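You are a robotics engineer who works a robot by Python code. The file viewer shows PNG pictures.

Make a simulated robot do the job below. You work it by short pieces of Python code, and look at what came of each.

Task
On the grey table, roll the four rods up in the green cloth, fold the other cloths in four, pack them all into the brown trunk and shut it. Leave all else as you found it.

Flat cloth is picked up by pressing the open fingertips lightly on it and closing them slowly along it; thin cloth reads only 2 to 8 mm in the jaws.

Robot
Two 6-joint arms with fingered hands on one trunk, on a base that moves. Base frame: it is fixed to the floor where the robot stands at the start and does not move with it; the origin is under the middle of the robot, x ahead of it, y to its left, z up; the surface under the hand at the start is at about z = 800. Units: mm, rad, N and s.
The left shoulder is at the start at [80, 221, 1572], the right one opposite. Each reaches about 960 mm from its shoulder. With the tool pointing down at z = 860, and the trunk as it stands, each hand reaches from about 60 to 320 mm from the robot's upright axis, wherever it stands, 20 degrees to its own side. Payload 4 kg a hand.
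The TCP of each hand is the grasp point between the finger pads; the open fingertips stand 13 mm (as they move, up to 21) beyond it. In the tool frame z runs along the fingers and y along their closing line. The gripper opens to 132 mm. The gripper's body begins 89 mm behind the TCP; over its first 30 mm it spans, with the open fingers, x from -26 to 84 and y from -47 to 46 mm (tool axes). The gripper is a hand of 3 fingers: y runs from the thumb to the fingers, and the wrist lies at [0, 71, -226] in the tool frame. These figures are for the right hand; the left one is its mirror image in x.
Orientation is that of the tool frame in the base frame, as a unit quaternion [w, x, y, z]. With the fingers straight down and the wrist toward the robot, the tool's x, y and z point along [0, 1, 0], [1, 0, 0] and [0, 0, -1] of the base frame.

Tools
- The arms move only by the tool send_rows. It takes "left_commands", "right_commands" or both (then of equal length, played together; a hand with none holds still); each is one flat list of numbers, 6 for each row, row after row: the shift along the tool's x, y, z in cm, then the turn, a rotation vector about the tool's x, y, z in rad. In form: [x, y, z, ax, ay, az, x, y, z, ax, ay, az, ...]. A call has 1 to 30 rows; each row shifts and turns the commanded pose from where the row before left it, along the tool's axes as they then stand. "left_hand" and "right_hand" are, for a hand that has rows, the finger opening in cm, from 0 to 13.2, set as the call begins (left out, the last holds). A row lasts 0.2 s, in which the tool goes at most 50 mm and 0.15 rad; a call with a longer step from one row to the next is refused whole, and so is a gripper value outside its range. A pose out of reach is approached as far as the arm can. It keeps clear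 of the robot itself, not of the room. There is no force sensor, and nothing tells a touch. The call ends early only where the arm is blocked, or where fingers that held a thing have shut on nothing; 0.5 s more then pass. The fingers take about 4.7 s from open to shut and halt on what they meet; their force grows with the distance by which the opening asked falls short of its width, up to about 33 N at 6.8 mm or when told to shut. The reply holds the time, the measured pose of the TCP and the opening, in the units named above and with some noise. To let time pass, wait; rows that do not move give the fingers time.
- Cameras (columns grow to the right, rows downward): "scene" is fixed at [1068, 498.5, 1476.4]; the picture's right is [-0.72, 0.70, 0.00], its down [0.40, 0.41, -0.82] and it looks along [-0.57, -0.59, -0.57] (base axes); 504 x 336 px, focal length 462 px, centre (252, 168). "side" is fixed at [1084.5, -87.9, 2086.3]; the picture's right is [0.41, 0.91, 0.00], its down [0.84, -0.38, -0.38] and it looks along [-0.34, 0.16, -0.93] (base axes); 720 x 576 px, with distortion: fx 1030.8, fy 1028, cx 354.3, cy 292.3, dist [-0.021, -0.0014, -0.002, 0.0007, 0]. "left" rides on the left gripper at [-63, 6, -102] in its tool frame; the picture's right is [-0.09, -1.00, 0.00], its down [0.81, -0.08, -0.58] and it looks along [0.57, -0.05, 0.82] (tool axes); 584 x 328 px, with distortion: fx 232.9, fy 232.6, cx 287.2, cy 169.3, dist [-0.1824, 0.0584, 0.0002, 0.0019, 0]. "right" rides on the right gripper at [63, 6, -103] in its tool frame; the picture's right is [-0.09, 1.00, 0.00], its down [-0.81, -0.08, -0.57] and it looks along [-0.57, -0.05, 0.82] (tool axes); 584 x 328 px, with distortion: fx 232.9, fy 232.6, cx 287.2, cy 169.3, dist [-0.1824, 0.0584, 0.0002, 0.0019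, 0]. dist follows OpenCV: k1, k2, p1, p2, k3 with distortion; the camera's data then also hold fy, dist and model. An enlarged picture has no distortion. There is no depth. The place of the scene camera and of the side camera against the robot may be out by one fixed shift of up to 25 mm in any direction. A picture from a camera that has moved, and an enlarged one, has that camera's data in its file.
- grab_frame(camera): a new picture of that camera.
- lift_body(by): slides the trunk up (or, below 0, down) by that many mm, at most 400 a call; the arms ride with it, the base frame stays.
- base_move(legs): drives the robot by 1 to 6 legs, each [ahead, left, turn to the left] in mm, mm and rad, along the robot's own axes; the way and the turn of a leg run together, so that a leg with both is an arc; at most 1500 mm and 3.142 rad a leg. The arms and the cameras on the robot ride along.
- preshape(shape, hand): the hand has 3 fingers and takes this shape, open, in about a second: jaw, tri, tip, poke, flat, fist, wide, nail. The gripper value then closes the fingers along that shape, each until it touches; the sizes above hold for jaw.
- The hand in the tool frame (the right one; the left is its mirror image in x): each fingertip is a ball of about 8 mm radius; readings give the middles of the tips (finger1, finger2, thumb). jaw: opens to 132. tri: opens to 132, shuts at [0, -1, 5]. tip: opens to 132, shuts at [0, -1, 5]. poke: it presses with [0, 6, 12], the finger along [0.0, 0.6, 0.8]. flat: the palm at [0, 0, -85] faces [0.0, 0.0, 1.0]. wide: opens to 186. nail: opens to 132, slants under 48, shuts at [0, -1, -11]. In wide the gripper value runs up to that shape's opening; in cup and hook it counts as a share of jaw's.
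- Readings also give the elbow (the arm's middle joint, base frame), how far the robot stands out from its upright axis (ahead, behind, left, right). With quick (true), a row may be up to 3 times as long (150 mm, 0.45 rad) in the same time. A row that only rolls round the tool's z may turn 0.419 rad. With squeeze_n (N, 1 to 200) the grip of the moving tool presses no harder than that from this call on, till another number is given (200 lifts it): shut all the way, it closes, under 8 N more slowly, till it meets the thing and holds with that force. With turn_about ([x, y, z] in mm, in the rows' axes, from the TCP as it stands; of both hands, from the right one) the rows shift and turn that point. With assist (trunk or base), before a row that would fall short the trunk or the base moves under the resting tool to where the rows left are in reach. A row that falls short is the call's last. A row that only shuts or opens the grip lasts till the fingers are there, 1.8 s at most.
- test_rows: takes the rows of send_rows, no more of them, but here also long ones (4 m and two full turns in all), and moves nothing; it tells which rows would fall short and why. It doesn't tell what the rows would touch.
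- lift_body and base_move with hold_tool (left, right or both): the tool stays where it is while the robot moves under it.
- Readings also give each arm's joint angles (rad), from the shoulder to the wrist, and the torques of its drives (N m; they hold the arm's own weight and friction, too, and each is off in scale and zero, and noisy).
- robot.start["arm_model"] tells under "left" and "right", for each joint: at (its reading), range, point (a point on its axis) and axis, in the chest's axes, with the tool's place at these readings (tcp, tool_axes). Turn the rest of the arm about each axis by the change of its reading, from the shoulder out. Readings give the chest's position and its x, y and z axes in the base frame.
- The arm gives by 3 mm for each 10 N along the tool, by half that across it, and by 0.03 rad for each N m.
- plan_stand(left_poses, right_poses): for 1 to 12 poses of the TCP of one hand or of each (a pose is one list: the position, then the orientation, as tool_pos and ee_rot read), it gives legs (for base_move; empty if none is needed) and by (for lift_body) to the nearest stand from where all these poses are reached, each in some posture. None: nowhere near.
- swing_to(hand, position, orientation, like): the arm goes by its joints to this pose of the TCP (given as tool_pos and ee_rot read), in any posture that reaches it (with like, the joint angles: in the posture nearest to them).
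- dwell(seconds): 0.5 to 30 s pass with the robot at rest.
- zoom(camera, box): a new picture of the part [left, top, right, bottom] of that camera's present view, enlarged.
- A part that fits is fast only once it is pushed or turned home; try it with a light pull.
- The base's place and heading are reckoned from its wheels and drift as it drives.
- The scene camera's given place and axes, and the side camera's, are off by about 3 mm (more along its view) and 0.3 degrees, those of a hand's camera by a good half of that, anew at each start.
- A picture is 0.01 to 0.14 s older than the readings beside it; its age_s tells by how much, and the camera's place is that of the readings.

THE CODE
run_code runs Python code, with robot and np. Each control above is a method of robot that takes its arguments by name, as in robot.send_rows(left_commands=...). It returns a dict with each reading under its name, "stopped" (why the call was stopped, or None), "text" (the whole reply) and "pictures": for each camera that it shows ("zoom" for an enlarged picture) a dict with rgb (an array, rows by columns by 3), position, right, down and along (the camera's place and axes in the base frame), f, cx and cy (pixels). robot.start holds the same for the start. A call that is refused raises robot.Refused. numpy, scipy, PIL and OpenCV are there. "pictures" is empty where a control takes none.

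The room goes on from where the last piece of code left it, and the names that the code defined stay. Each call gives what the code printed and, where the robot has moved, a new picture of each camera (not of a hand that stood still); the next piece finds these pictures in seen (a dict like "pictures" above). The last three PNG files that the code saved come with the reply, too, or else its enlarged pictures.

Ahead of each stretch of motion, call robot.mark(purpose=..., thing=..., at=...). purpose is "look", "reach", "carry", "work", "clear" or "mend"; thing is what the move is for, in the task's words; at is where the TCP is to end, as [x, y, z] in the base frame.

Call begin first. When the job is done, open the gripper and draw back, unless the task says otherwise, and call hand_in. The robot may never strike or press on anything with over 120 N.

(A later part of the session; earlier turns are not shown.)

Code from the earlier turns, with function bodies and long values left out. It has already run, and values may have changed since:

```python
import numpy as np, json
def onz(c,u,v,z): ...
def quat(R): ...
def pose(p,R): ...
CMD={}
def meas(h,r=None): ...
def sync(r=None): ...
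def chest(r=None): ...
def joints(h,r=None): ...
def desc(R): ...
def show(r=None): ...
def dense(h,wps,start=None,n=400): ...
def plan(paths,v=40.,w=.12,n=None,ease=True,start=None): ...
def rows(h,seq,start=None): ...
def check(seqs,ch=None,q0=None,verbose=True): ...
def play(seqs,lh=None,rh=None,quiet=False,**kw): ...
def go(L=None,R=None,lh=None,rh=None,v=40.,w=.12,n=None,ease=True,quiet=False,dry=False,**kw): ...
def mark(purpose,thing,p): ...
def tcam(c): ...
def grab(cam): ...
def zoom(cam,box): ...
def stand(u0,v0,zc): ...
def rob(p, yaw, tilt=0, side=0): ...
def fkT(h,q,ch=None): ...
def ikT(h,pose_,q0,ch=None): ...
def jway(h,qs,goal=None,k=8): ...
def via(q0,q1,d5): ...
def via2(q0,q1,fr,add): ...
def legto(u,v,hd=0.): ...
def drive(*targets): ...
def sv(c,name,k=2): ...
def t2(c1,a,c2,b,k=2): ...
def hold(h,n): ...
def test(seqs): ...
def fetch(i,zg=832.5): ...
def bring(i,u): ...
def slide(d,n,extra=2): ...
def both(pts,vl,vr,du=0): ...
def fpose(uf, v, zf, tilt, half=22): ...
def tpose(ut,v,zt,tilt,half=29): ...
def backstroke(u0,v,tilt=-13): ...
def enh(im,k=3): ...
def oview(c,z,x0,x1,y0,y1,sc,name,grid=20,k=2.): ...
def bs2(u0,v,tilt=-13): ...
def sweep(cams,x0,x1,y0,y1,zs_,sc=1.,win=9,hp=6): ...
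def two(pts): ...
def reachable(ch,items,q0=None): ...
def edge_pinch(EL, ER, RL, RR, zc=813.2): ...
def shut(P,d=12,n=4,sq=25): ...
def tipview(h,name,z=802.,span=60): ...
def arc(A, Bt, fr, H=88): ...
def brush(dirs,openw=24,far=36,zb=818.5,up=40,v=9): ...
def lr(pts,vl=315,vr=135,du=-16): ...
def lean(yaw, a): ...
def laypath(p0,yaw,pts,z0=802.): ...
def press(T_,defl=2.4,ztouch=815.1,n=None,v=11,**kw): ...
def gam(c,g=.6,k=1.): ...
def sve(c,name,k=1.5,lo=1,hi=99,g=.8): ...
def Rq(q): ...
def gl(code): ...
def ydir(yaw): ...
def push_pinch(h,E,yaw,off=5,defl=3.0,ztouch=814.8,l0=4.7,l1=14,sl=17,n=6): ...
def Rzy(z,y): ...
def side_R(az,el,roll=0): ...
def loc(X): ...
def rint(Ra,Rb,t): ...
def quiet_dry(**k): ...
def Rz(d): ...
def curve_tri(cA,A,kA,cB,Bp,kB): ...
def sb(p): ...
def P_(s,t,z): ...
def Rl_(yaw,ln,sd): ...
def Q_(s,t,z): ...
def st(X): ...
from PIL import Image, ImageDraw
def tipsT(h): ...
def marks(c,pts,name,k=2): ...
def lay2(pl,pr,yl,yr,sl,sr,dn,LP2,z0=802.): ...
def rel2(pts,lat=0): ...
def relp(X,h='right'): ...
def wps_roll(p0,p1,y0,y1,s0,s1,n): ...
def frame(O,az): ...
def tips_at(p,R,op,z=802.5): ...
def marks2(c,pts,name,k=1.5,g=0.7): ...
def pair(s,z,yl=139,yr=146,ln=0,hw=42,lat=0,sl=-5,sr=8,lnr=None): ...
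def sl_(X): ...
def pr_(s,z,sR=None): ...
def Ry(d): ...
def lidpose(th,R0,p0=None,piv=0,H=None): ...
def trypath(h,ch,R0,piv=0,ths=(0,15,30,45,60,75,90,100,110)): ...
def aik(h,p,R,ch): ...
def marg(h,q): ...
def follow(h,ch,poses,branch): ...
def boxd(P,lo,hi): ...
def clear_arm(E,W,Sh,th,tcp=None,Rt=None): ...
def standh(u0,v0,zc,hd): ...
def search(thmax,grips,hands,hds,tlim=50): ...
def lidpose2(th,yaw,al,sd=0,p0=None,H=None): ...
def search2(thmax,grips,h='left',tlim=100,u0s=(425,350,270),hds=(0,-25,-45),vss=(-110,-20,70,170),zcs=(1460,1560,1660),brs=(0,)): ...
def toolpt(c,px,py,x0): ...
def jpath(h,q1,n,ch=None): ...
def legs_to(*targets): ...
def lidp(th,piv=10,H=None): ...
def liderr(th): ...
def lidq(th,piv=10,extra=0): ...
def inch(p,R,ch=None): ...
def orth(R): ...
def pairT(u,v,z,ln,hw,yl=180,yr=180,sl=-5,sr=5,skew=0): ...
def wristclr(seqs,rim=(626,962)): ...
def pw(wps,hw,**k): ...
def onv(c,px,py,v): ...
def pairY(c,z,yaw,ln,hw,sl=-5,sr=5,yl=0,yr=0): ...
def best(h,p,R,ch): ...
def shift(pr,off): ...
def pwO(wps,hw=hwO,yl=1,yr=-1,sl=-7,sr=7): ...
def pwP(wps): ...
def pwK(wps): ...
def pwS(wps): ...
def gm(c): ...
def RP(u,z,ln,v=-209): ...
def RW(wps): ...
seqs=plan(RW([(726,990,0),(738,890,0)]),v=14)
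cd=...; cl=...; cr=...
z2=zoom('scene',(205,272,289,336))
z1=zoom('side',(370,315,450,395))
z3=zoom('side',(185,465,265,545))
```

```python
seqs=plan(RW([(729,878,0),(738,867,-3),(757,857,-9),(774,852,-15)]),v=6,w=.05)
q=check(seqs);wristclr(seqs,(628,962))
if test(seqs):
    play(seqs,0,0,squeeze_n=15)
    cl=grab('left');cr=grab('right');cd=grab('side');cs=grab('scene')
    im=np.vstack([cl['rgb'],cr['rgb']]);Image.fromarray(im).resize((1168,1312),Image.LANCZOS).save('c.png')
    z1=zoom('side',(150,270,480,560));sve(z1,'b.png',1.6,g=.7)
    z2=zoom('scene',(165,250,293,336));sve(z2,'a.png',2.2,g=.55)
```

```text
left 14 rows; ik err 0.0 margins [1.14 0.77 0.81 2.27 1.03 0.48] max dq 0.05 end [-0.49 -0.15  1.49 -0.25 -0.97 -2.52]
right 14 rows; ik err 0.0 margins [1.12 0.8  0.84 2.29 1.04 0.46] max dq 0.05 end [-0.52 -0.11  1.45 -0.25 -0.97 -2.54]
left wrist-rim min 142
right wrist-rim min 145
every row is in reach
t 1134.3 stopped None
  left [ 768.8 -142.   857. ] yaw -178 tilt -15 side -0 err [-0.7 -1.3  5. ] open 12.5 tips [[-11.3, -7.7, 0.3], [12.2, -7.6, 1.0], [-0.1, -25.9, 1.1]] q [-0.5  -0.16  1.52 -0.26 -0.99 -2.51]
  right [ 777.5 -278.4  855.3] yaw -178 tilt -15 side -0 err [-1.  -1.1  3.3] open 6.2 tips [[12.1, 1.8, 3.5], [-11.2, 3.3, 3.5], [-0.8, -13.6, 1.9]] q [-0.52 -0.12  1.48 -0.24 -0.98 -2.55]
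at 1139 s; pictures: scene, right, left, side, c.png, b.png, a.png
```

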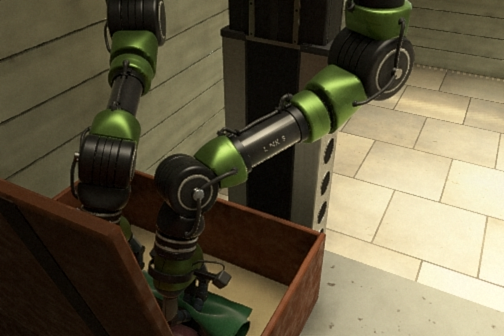

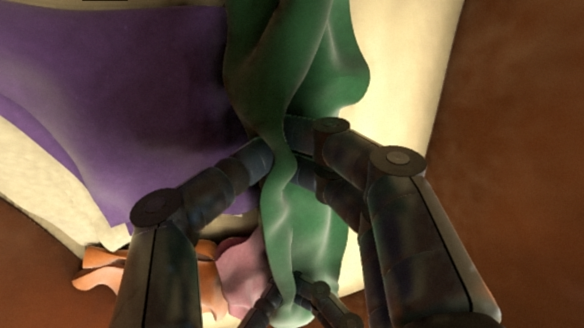

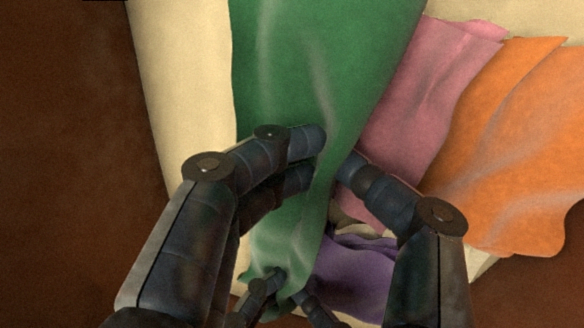

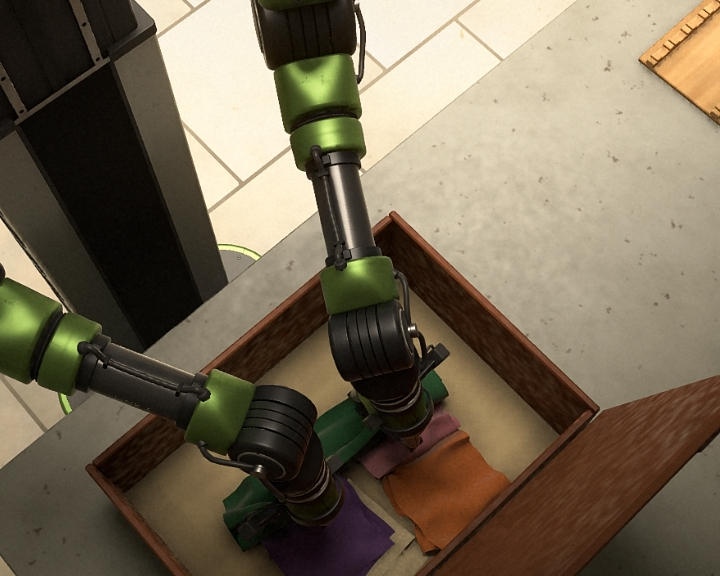

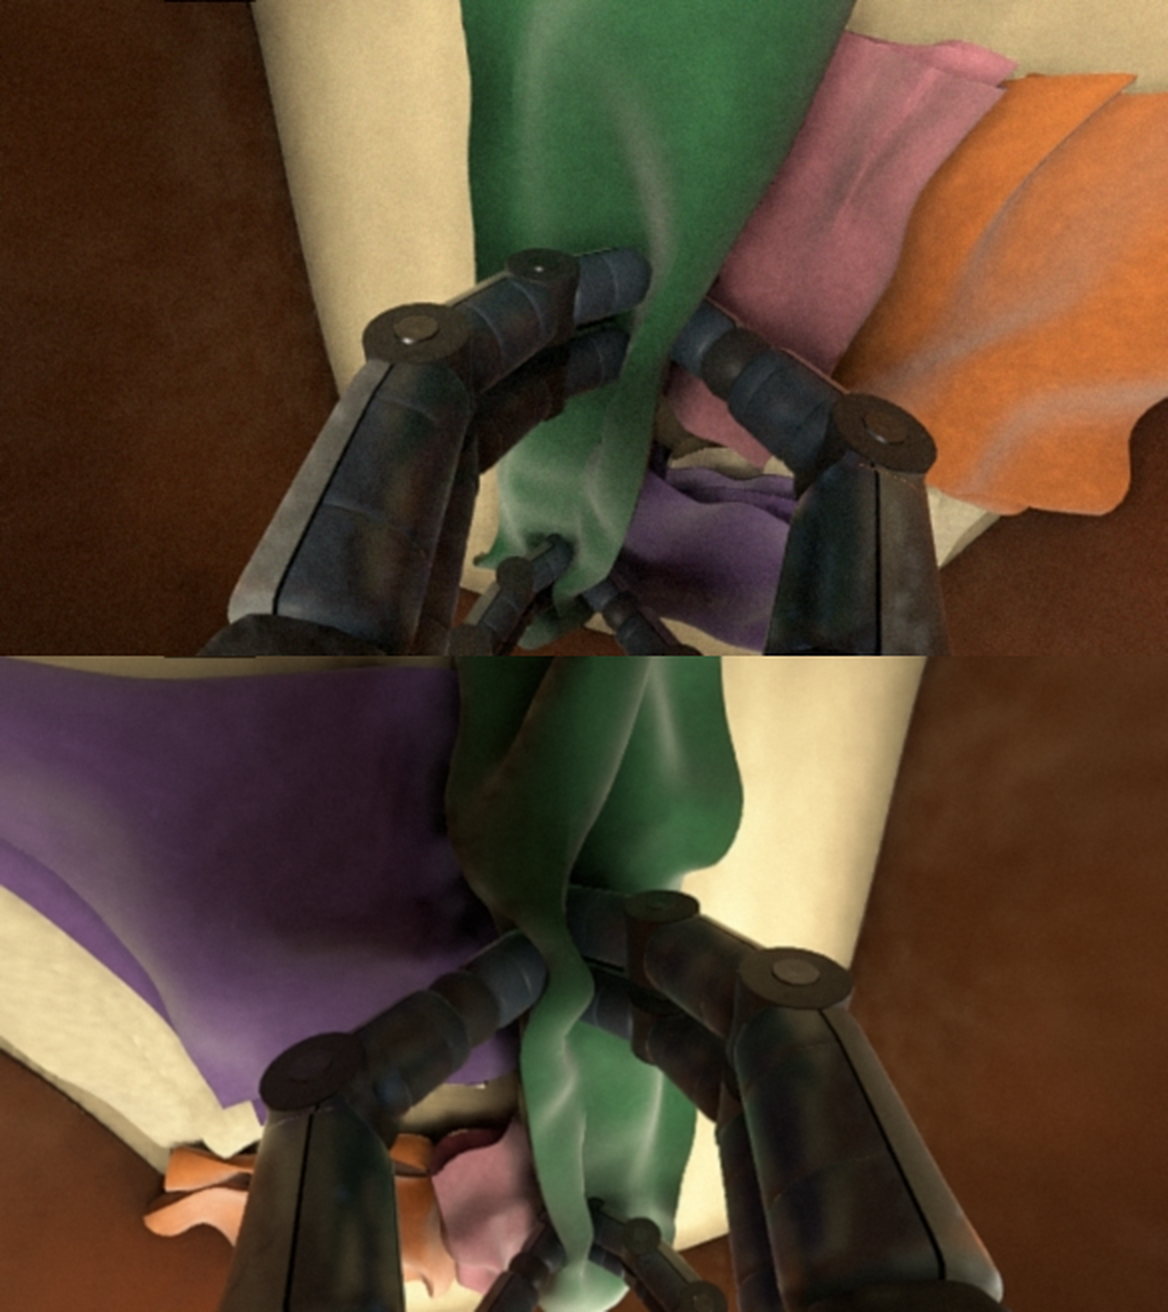

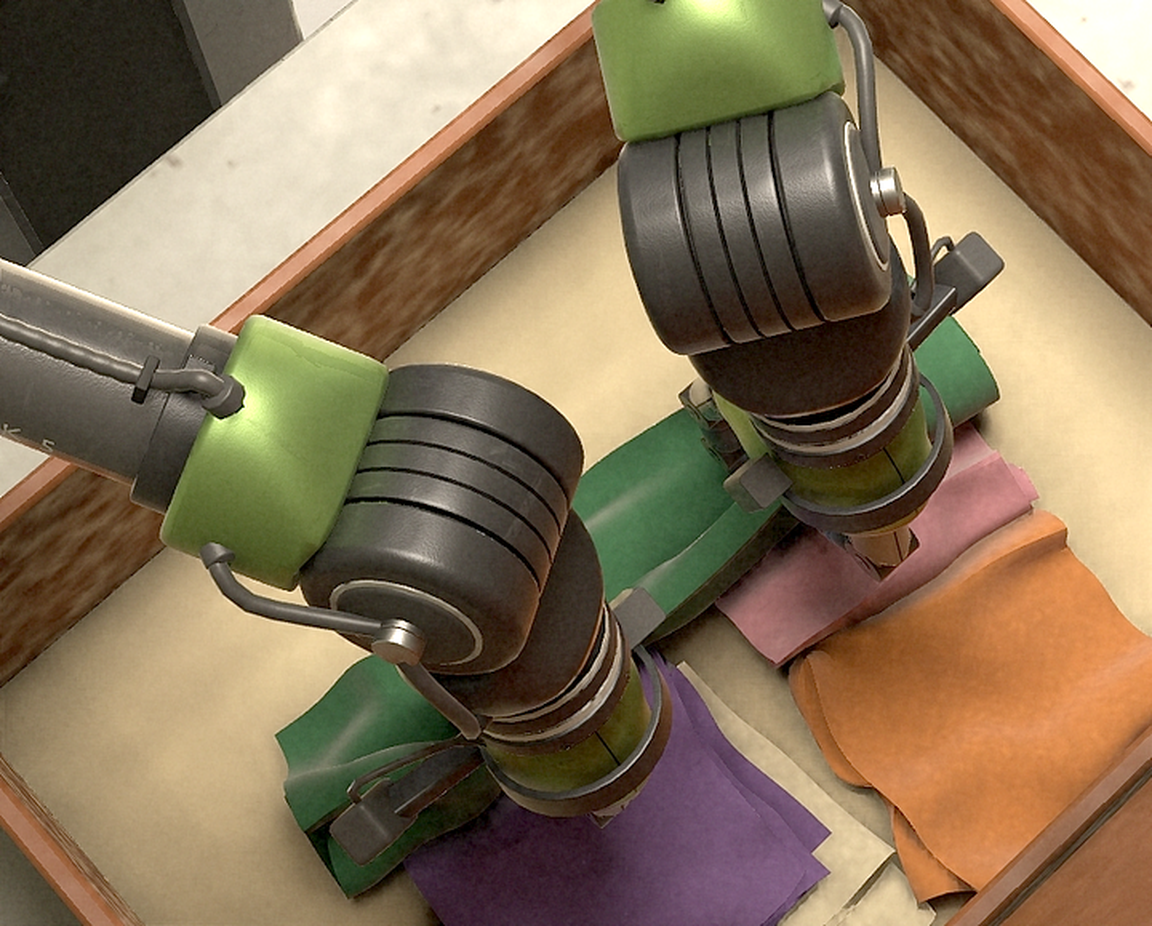

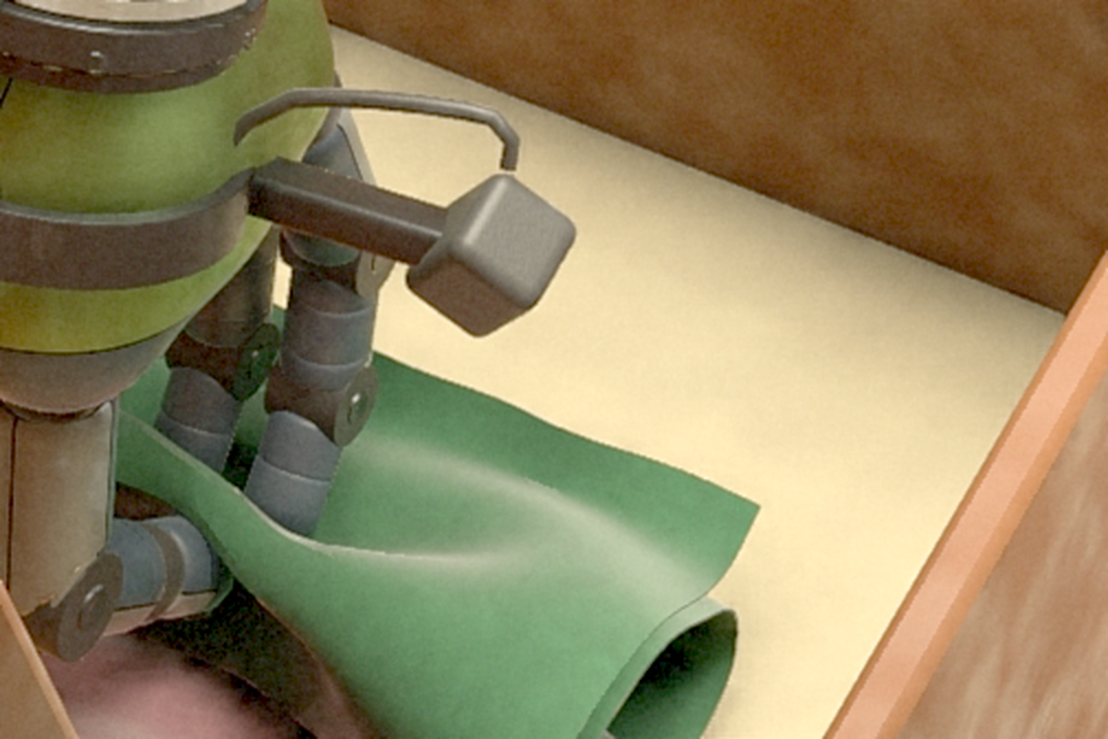

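```python
for z in (835,850):
    print('z',z)
    print(' L near',[onz(cl,px/2,py/2,z).round(0)[:2] for px,py in ((462,20),(470,150),(475,270),(500,480))])
    print(' L far',[onz(cl,px/2,py/2,z).round(0)[:2] for px,py in ((850,10),(780,170),(722,275),(650,440))])
    print(' R near',[onz(cr,px/2,py/2,z).round(0)[:2] for px,py in ((722,10),(742,150),(695,480))])
    print(' R far',[onz(cr,px/2,py/2,z).round(0)[:2] for px,py in ((460,10),(447,150),(490,250),(525,450))])
oview(cd,822,620,970,-470,10,2.2,'a.png',k=1.5)
zE=zoom('scene',(205,280,289,336));sve(zE,'b.png',2.2,g=.55)
z3=zoom('side',(205,475,295,565));sve(z3,'c.png',1.5,g=.55)
```

```text
z 835
 L near [array([725., -78.]), array([ 728., -111.]), array([ 731., -149.]), array([ 742., -252.])]
 L far [array([814., -64.]), array([ 810., -100.]), array([ 804., -132.]), array([ 799., -201.])]
 R near [array([ 729., -348.]), array([ 719., -311.]), array([ 720., -163.])]
 R far [array([ 794., -350.]), array([ 801., -319.]), array([ 795., -291.]), array([ 795., -211.])]
z 850
 L near [array([732., -78.]), array([ 735., -107.]), array([ 737., -140.]), array([ 748., -230.])]
 L far [array([810., -66.]), array([807., -98.]), array([ 802., -125.]), array([ 798., -186.])]
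 R near [array([ 737., -347.]), array([ 729., -315.]), array([ 730., -185.])]
 R far [array([ 794., -349.]), array([ 801., -322.]), array([ 795., -297.]), array([ 795., -227.])]
at 1144 s; pictures: a.png, b.png, c.png
```

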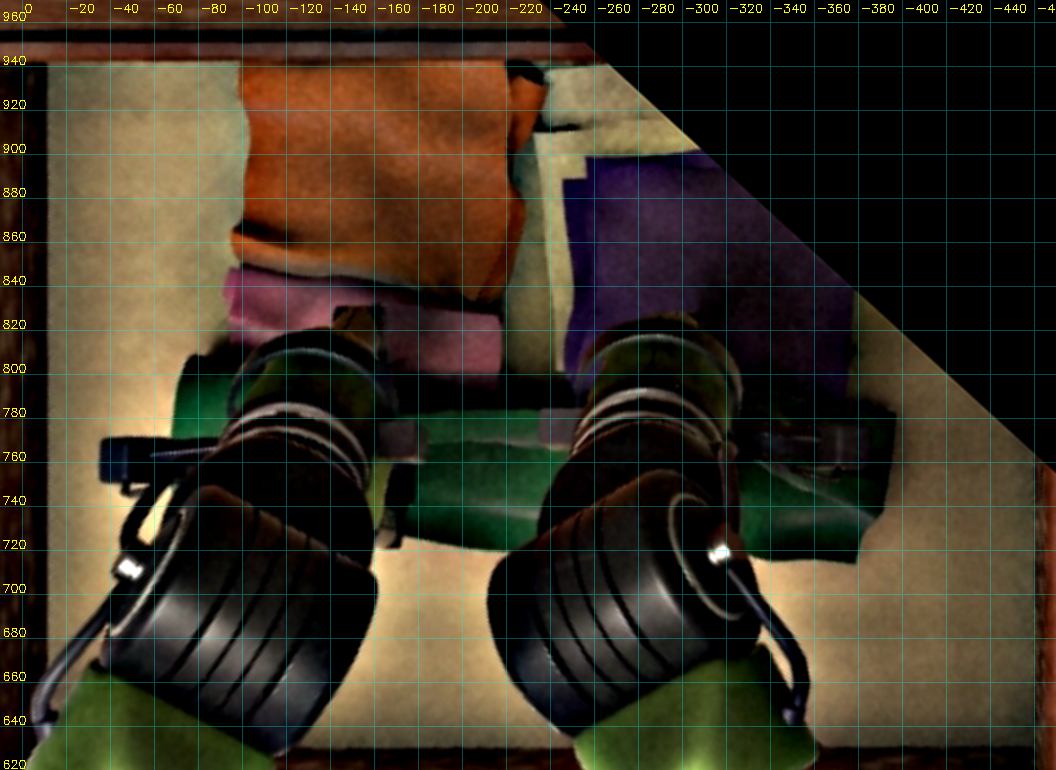

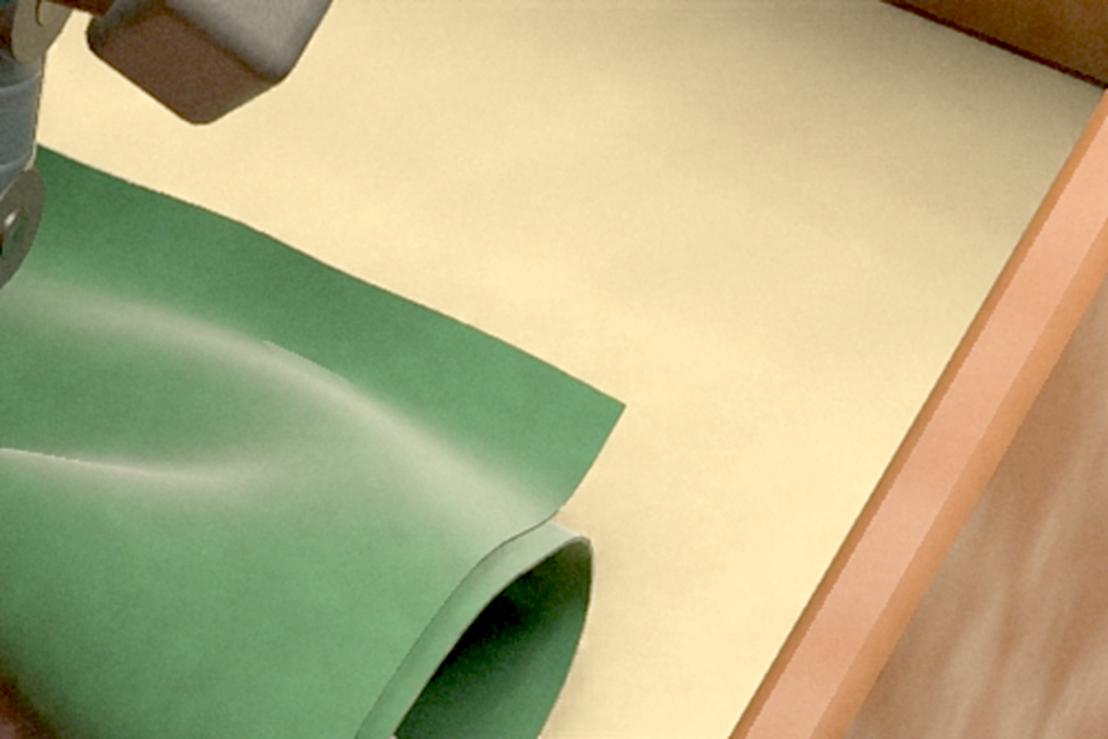

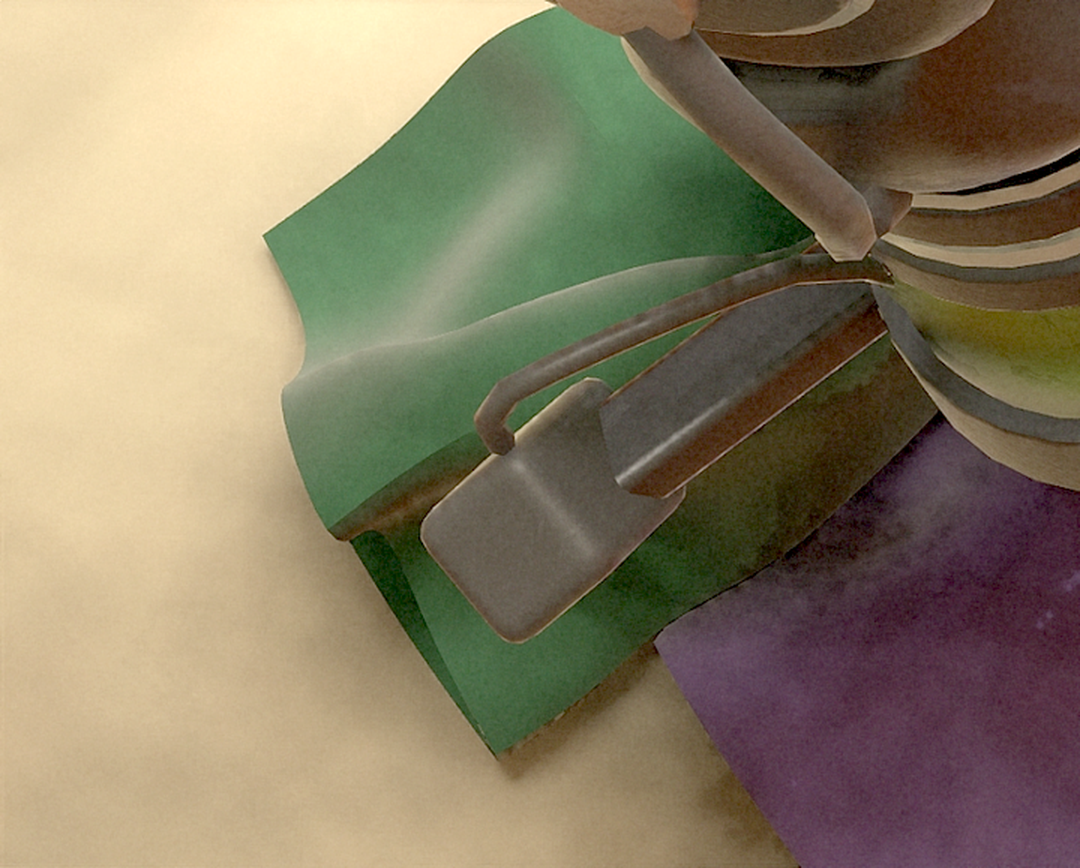

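```python
seqs=plan(RW([(773,865,-11),(762,868,3),(751,865,18)]),v=6,w=.07)
q=check(seqs);wristclr(seqs,(628,962))
if test(seqs):
    play(seqs,0,0,squeeze_n=15)
    cl=grab('left');cr=grab('right');cd=grab('side');cs=grab('scene')
    im=np.vstack([cl['rgb'],cr['rgb']]);Image.fromarray(im).resize((1168,1312),Image.LANCZOS).save('c.png')
    z1=zoom('side',(150,270,480,560));sve(z1,'b.png',1.6,g=.7)
    z2=zoom('scene',(165,250,293,336));sve(z2,'a.png',2.2,g=.55)
```

```text
left 12 rows; ik err 0.0 margins [0.99 0.75 0.92 1.72 1.04 0.48] max dq 0.14 end [-0.88 -0.4   1.59 -1.15 -0.82 -1.56]
right 12 rows; ik err 0.0 margins [0.98 0.78 0.95 1.73 1.04 0.46] max dq 0.15 end [-0.88 -0.37  1.58 -1.14 -0.78 -1.6 ]
left wrist-rim min 98
right wrist-rim min 96
every row is in reach
t 1150.4 stopped None
  left [ 745.8 -141.4  866.2] yaw -178 tilt 18 side 1 err [-0.7 -0.7  1.2] open 12.2 tips [[-11.3, -7.7, 0.3], [11.9, -6.6, 1.9], [-0.1, -25.9, 1.1]] q [-0.91 -0.41  1.61 -1.14 -0.84 -1.56]
  right [ 754.3 -278.9  865.1] yaw -178 tilt 18 side 1 err [-1.2 -1.6  0.1] open 6.2 tips [[12.6, 2.0, 4.8], [-11.2, 3.3, 3.5], [-0.2, -13.1, 2.2]] q [-0.9  -0.39  1.59 -1.14 -0.8  -1.58]
at 1151 s; pictures: scene, right, left, side, c.png, b.png, a.png
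```

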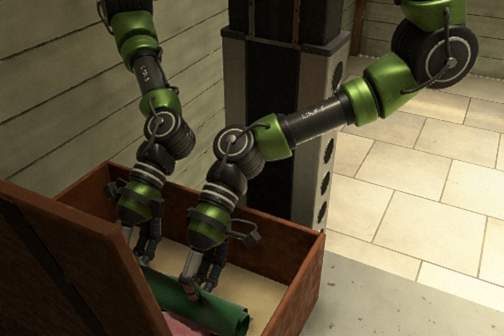

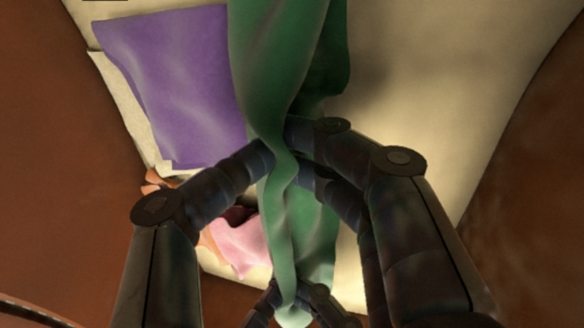

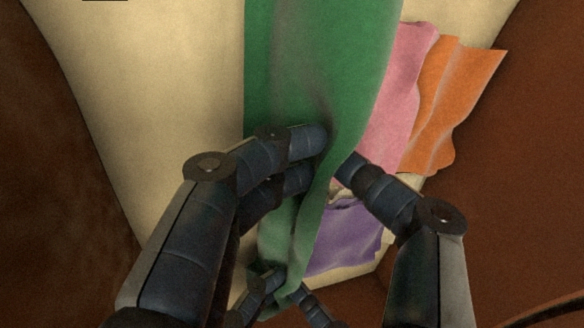

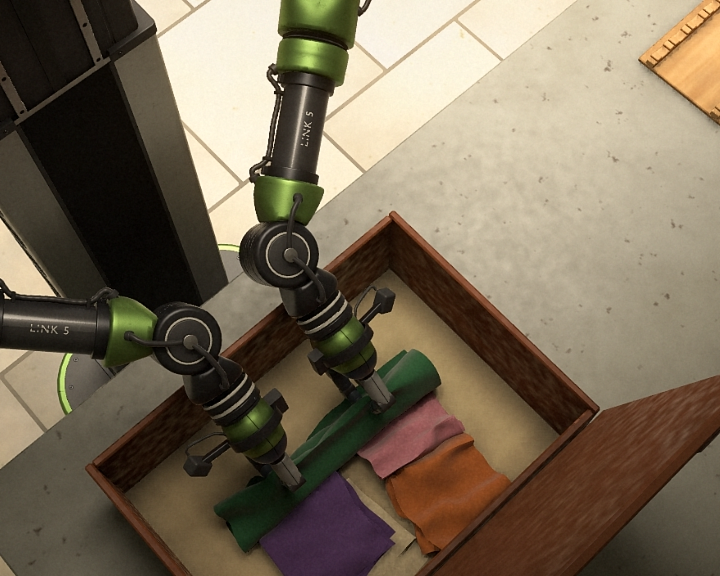

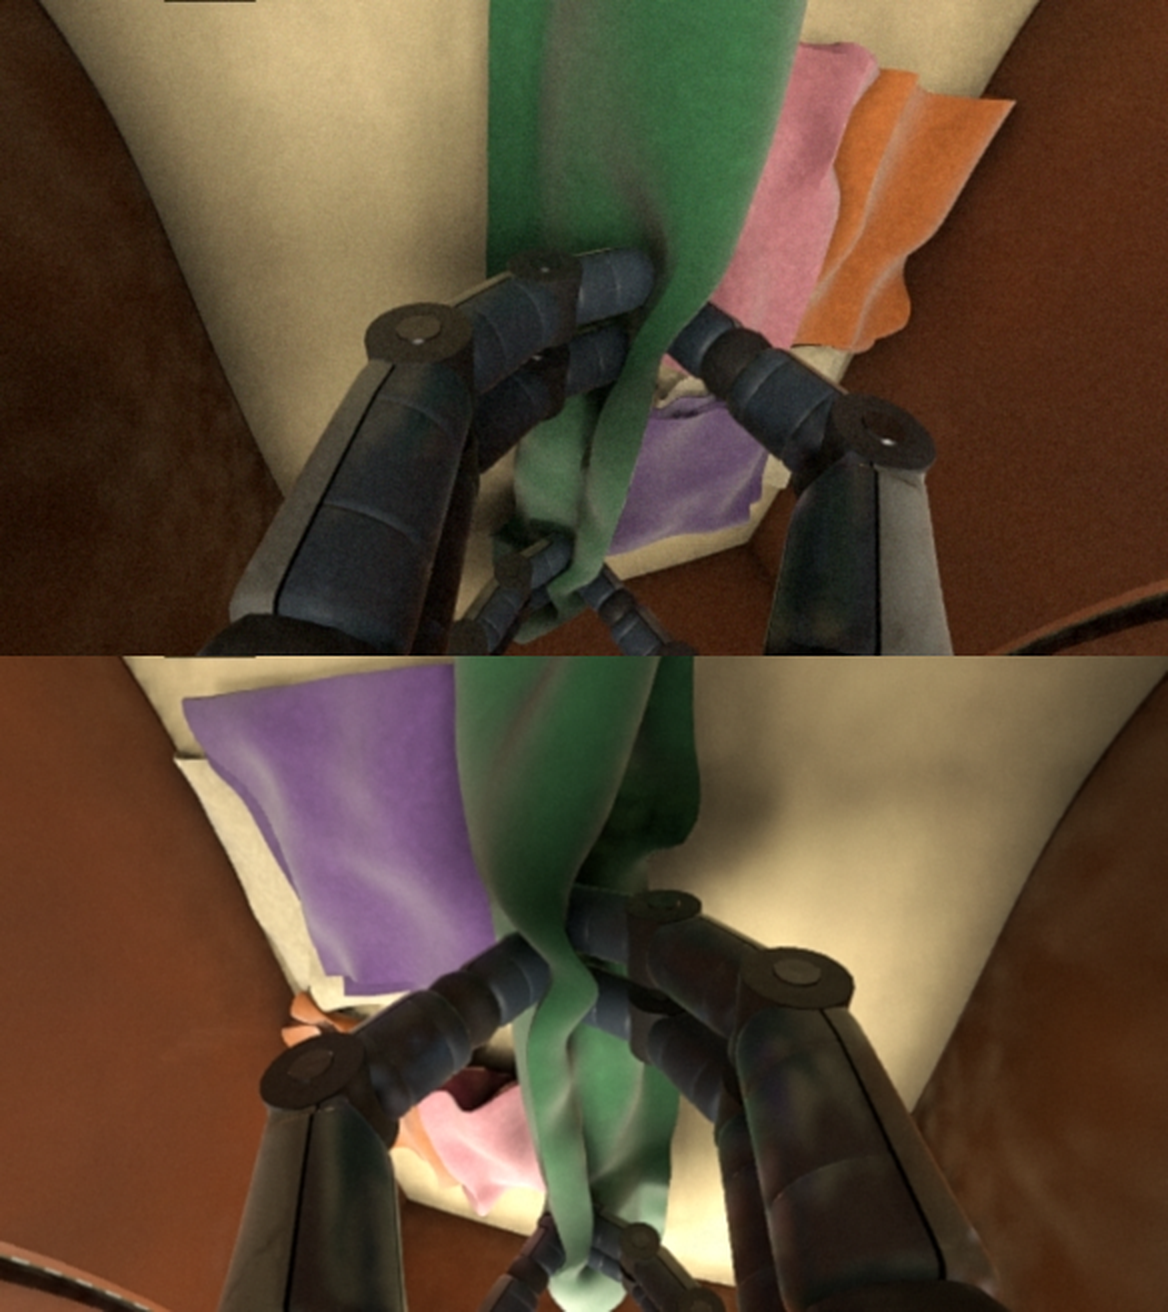

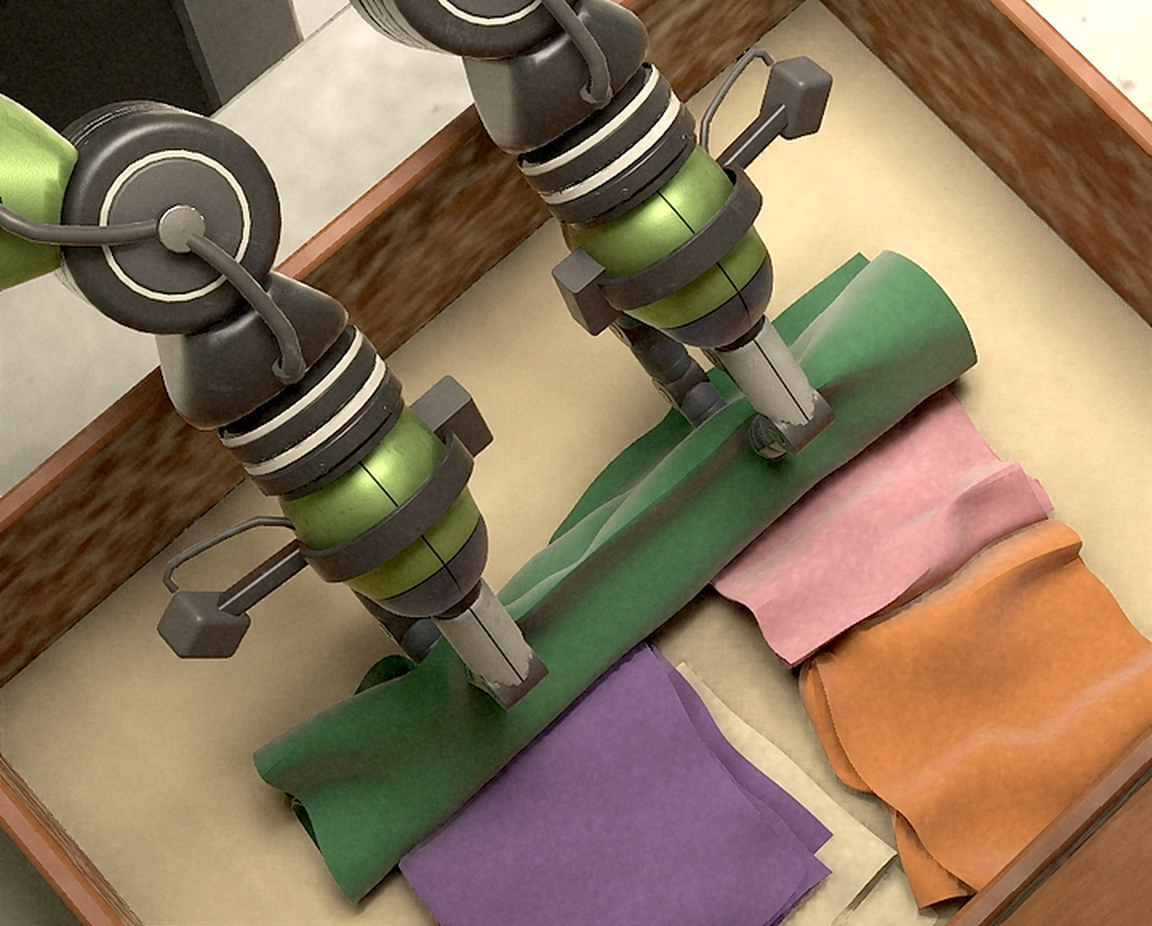

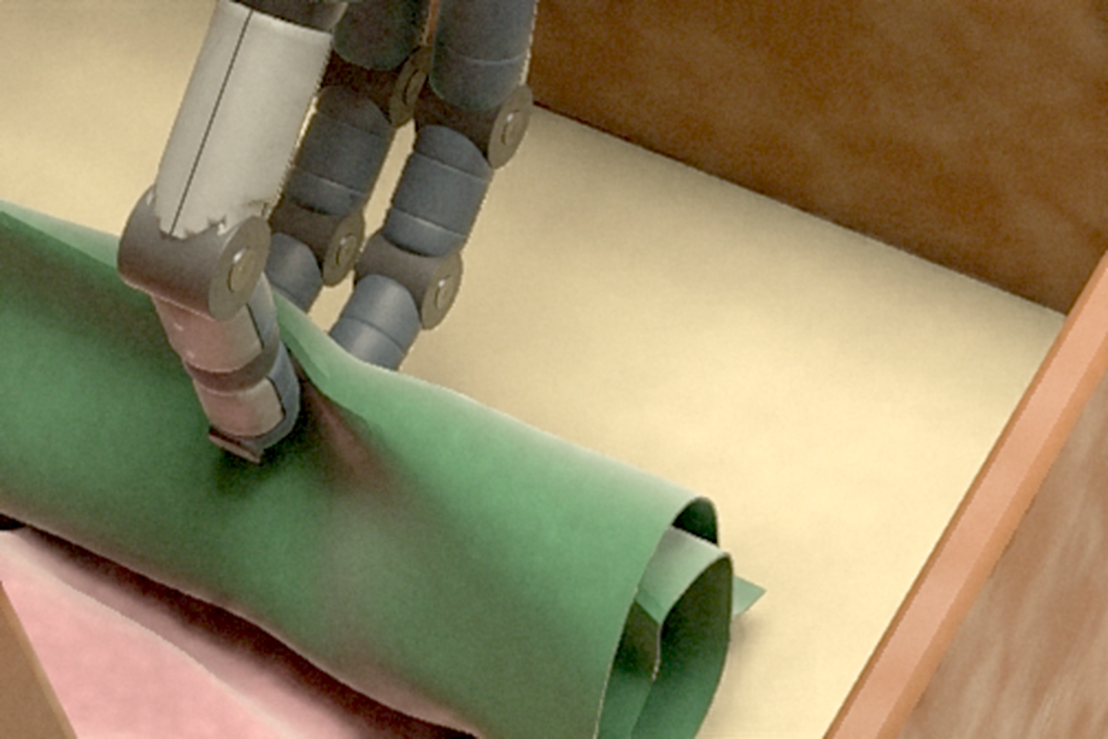

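```python
mark('clear','green roll',(725,-209,960))
z0={h:[CMD[h]]*5 for h in ('left','right')}
r=play(z0,40,40,squeeze_n=15)
z2=zoom('scene',(165,250,293,336));sve(z2,'a.png',2.2,g=.55)
cl=grab('left');cr=grab('right')
im=np.vstack([cl['rgb'],cr['rgb']]);Image.fromarray(im).resize((1168,1312),Image.LANCZOS).save('c.png')
z1=zoom('side',(150,270,480,560));sve(z1,'b.png',1.6,g=.7)
```

```text
t 1152.3 stopped None
  left [ 745.3 -141.9  865.9] yaw -178 tilt 18 side 1 err [-1.2 -1.2  0.9] open 39.5 tips [[-11.6, 28.2, 5.5], [11.7, 27.9, 5.8], [-0.7, -29.9, 3.9]] q [-0.91 -0.41  1.61 -1.14 -0.85 -1.55]
  right [ 754.4 -278.1  864.9] yaw -178 tilt 18 side 1 err [-1.1 -0.8 -0.1] open 39.8 tips [[12.0, 28.2, 4.6], [-12.2, 28.4, 5.4], [0.2, -29.6, 4.2]] q [-0.9  -0.39  1.59 -1.14 -0.8  -1.58]
at 1152 s; pictures: scene, right, left, side, a.png, c.png, b.png
```

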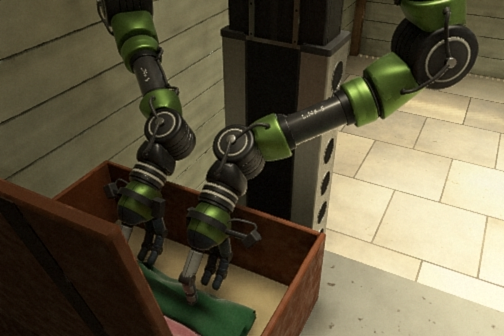

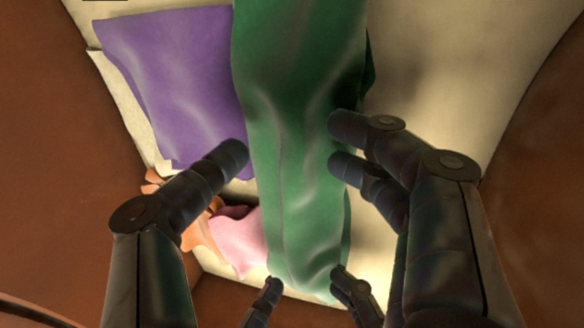

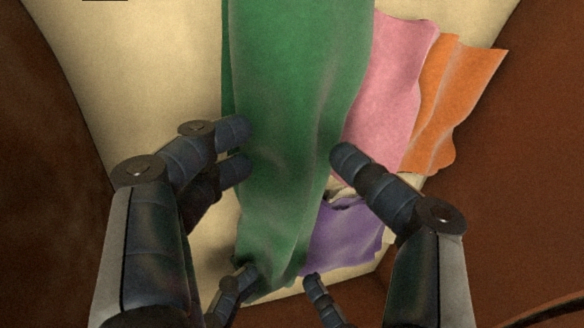

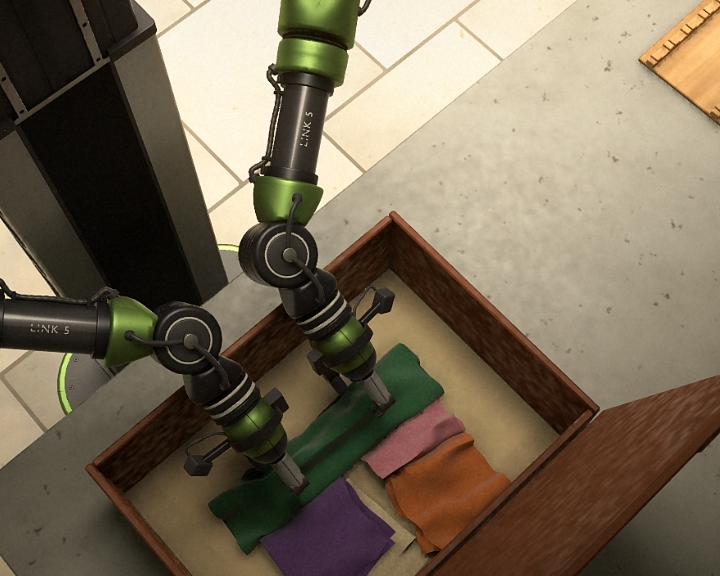

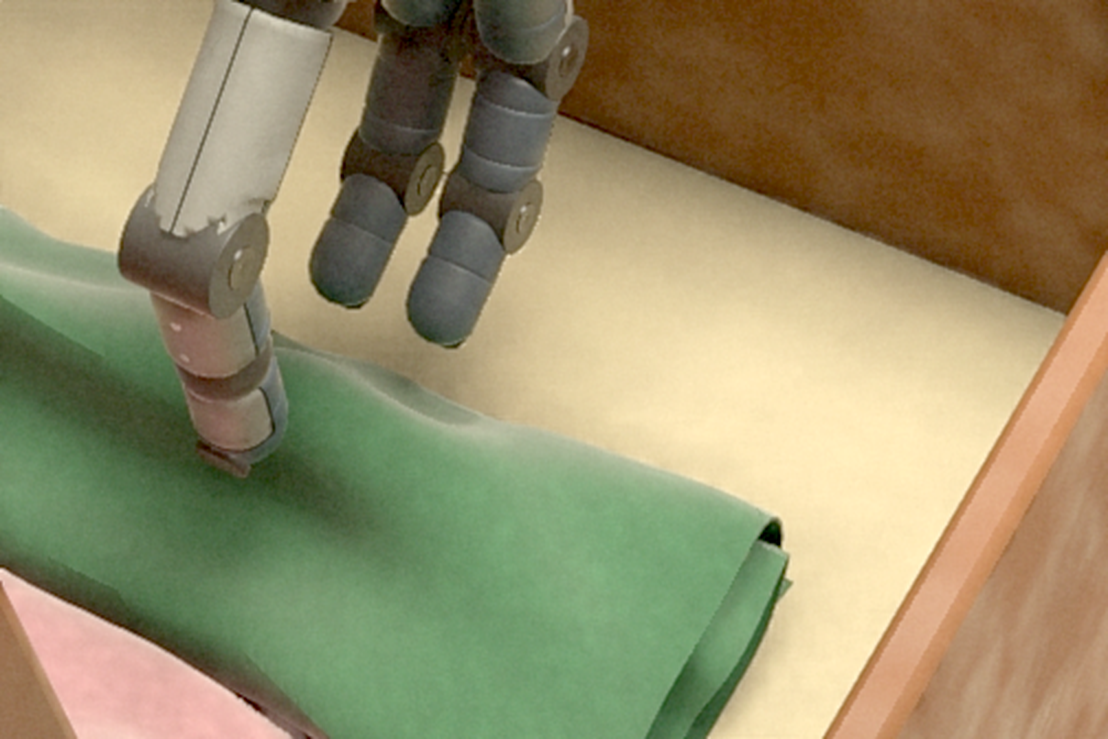

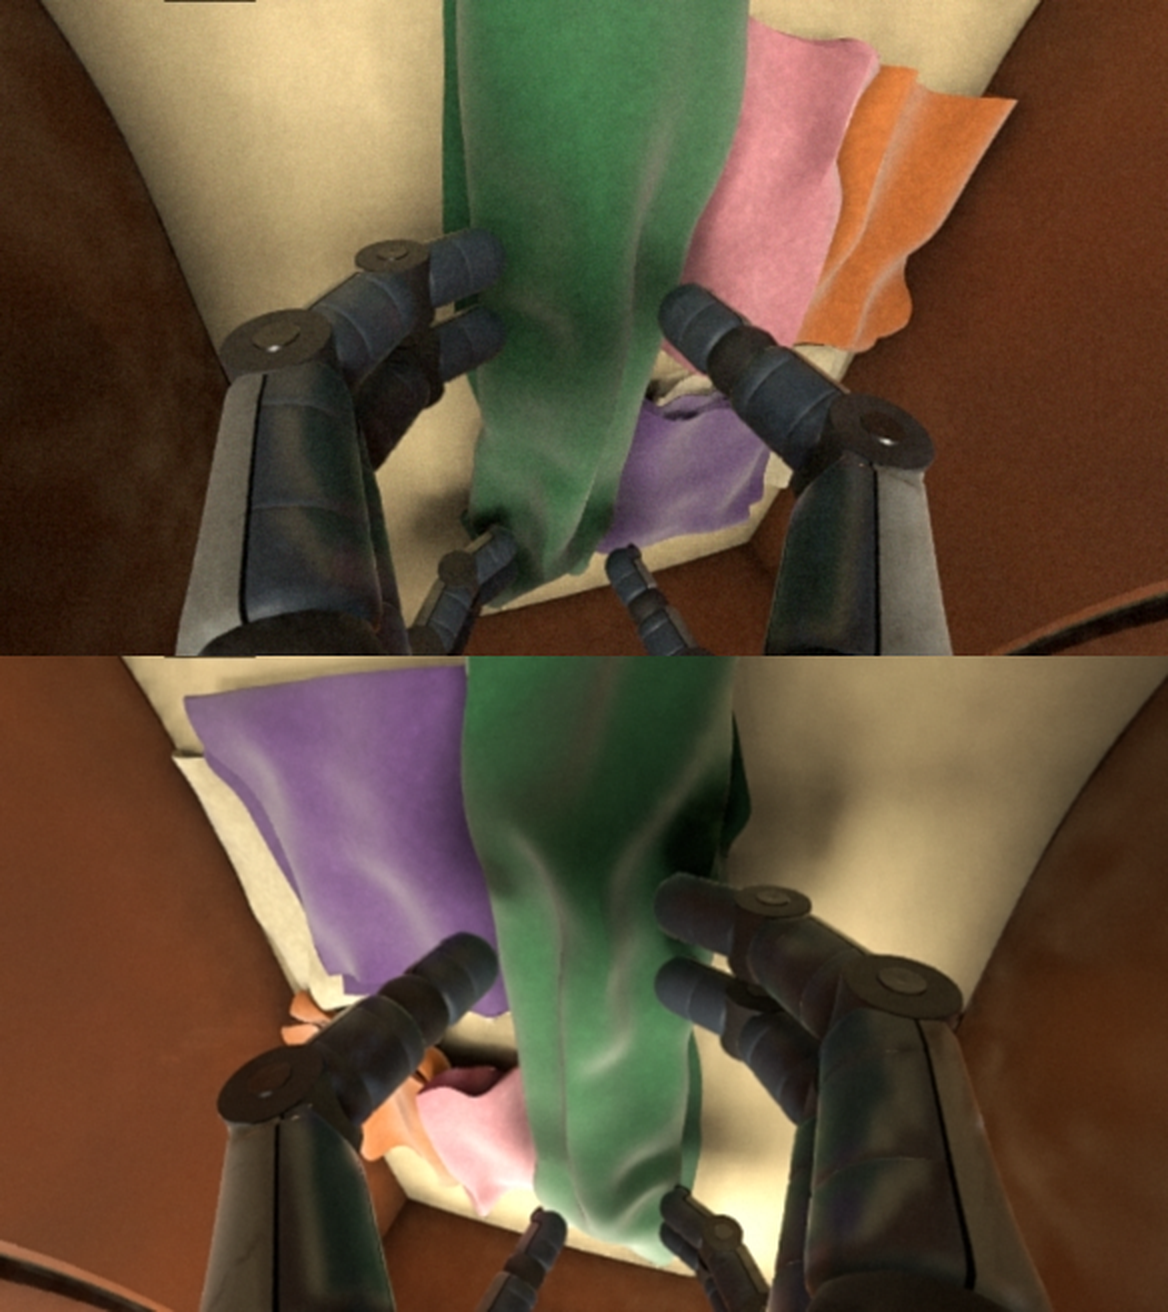

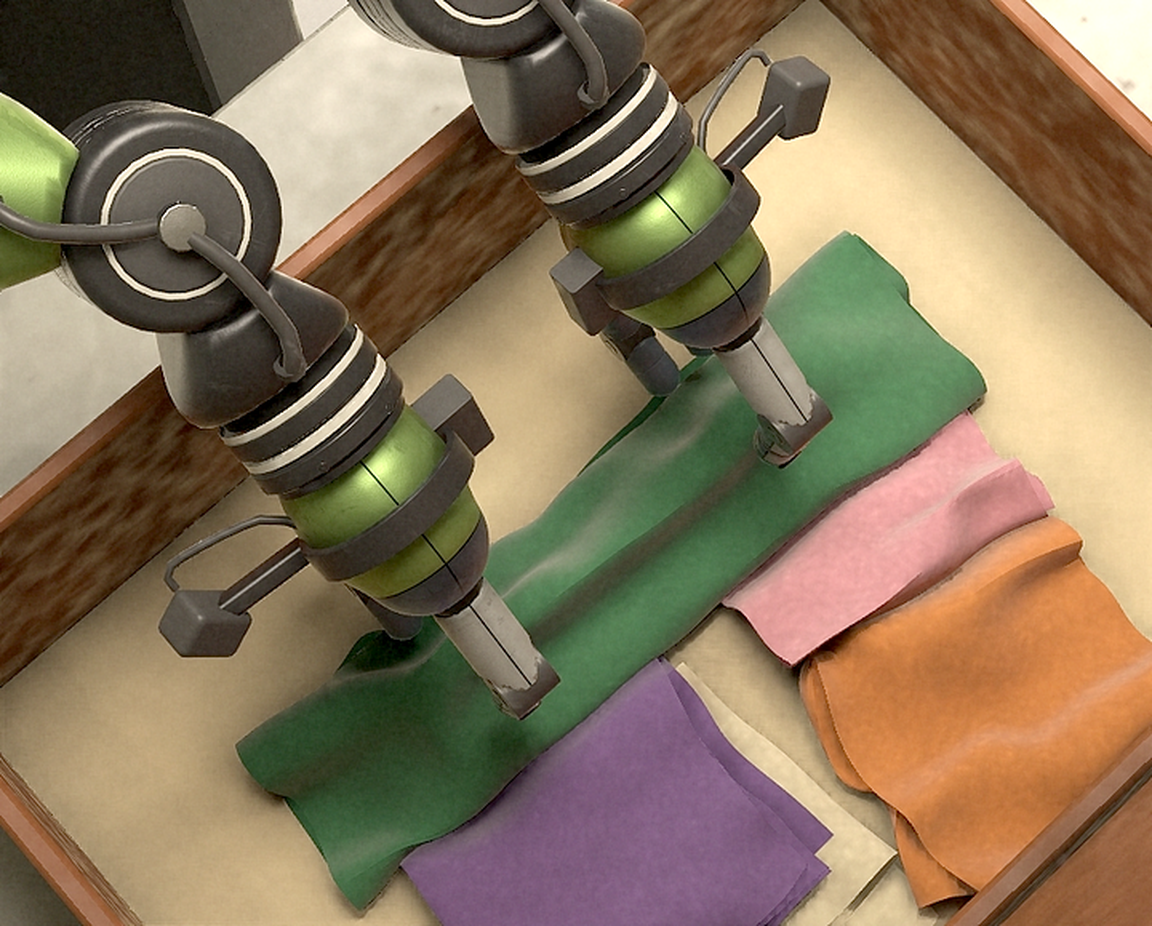

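```python
mark('clear','green roll',(700,-209,1040))
seqs=plan(RW([(745,890,14),(728,950,6),(705,1040,0)]),v=25,w=.07)
q=check(seqs);wristclr(seqs,(628,962))
if test(seqs):
    play(seqs,40,40)
    cl=grab('left');cr=grab('right');cd=grab('side');cs=grab('scene')
    im=np.vstack([cl['rgb'],cr['rgb']]);Image.fromarray(im).resize((1168,1312),Image.LANCZOS).save('c.png')
    z1=zoom('side',(180,300,540,576));sve(z1,'b.png',1.6,g=.7)
    z2=zoom('scene',(130,235,280,336));sve(z2,'a.png',2.2,g=.55)
```

```text
left 10 rows; ik err 0.0 margins [0.99 0.67 0.3  1.77 0.7  0.7 ] max dq 0.14 end [-0.8  -0.48  2.27 -0.51 -1.31 -2.31]
right 10 rows; ik err 0.0 margins [0.99 0.71 0.33 1.78 0.7  0.66] max dq 0.14 end [-0.82 -0.43  2.24 -0.49 -1.31 -2.34]
left wrist-rim min 108
right wrist-rim min 107
every row is in reach
t 1154.9 stopped None
  left [ 699.3 -142.1 1041.2] yaw -178 tilt 0 side 0 err [-1.2 -1.4  1.2] open 39.5 tips [[-11.6, 28.2, 5.5], [11.7, 27.9, 5.8], [-0.7, -29.9, 3.9]] q [-0.83 -0.48  2.28 -0.53 -1.33 -2.28]
  right [ 708.7 -279.3 1040. ] yaw -178 tilt 0 side 0 err [-0.8 -2.  -0. ] open 39.8 tips [[12.0, 28.2, 4.6], [-12.2, 28.4, 5.4], [0.2, -29.6, 4.2]] q [-0.83 -0.45  2.25 -0.5  -1.31 -2.33]
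at 1155 s; pictures: scene, right, left, side, c.png, b.png, a.png
```

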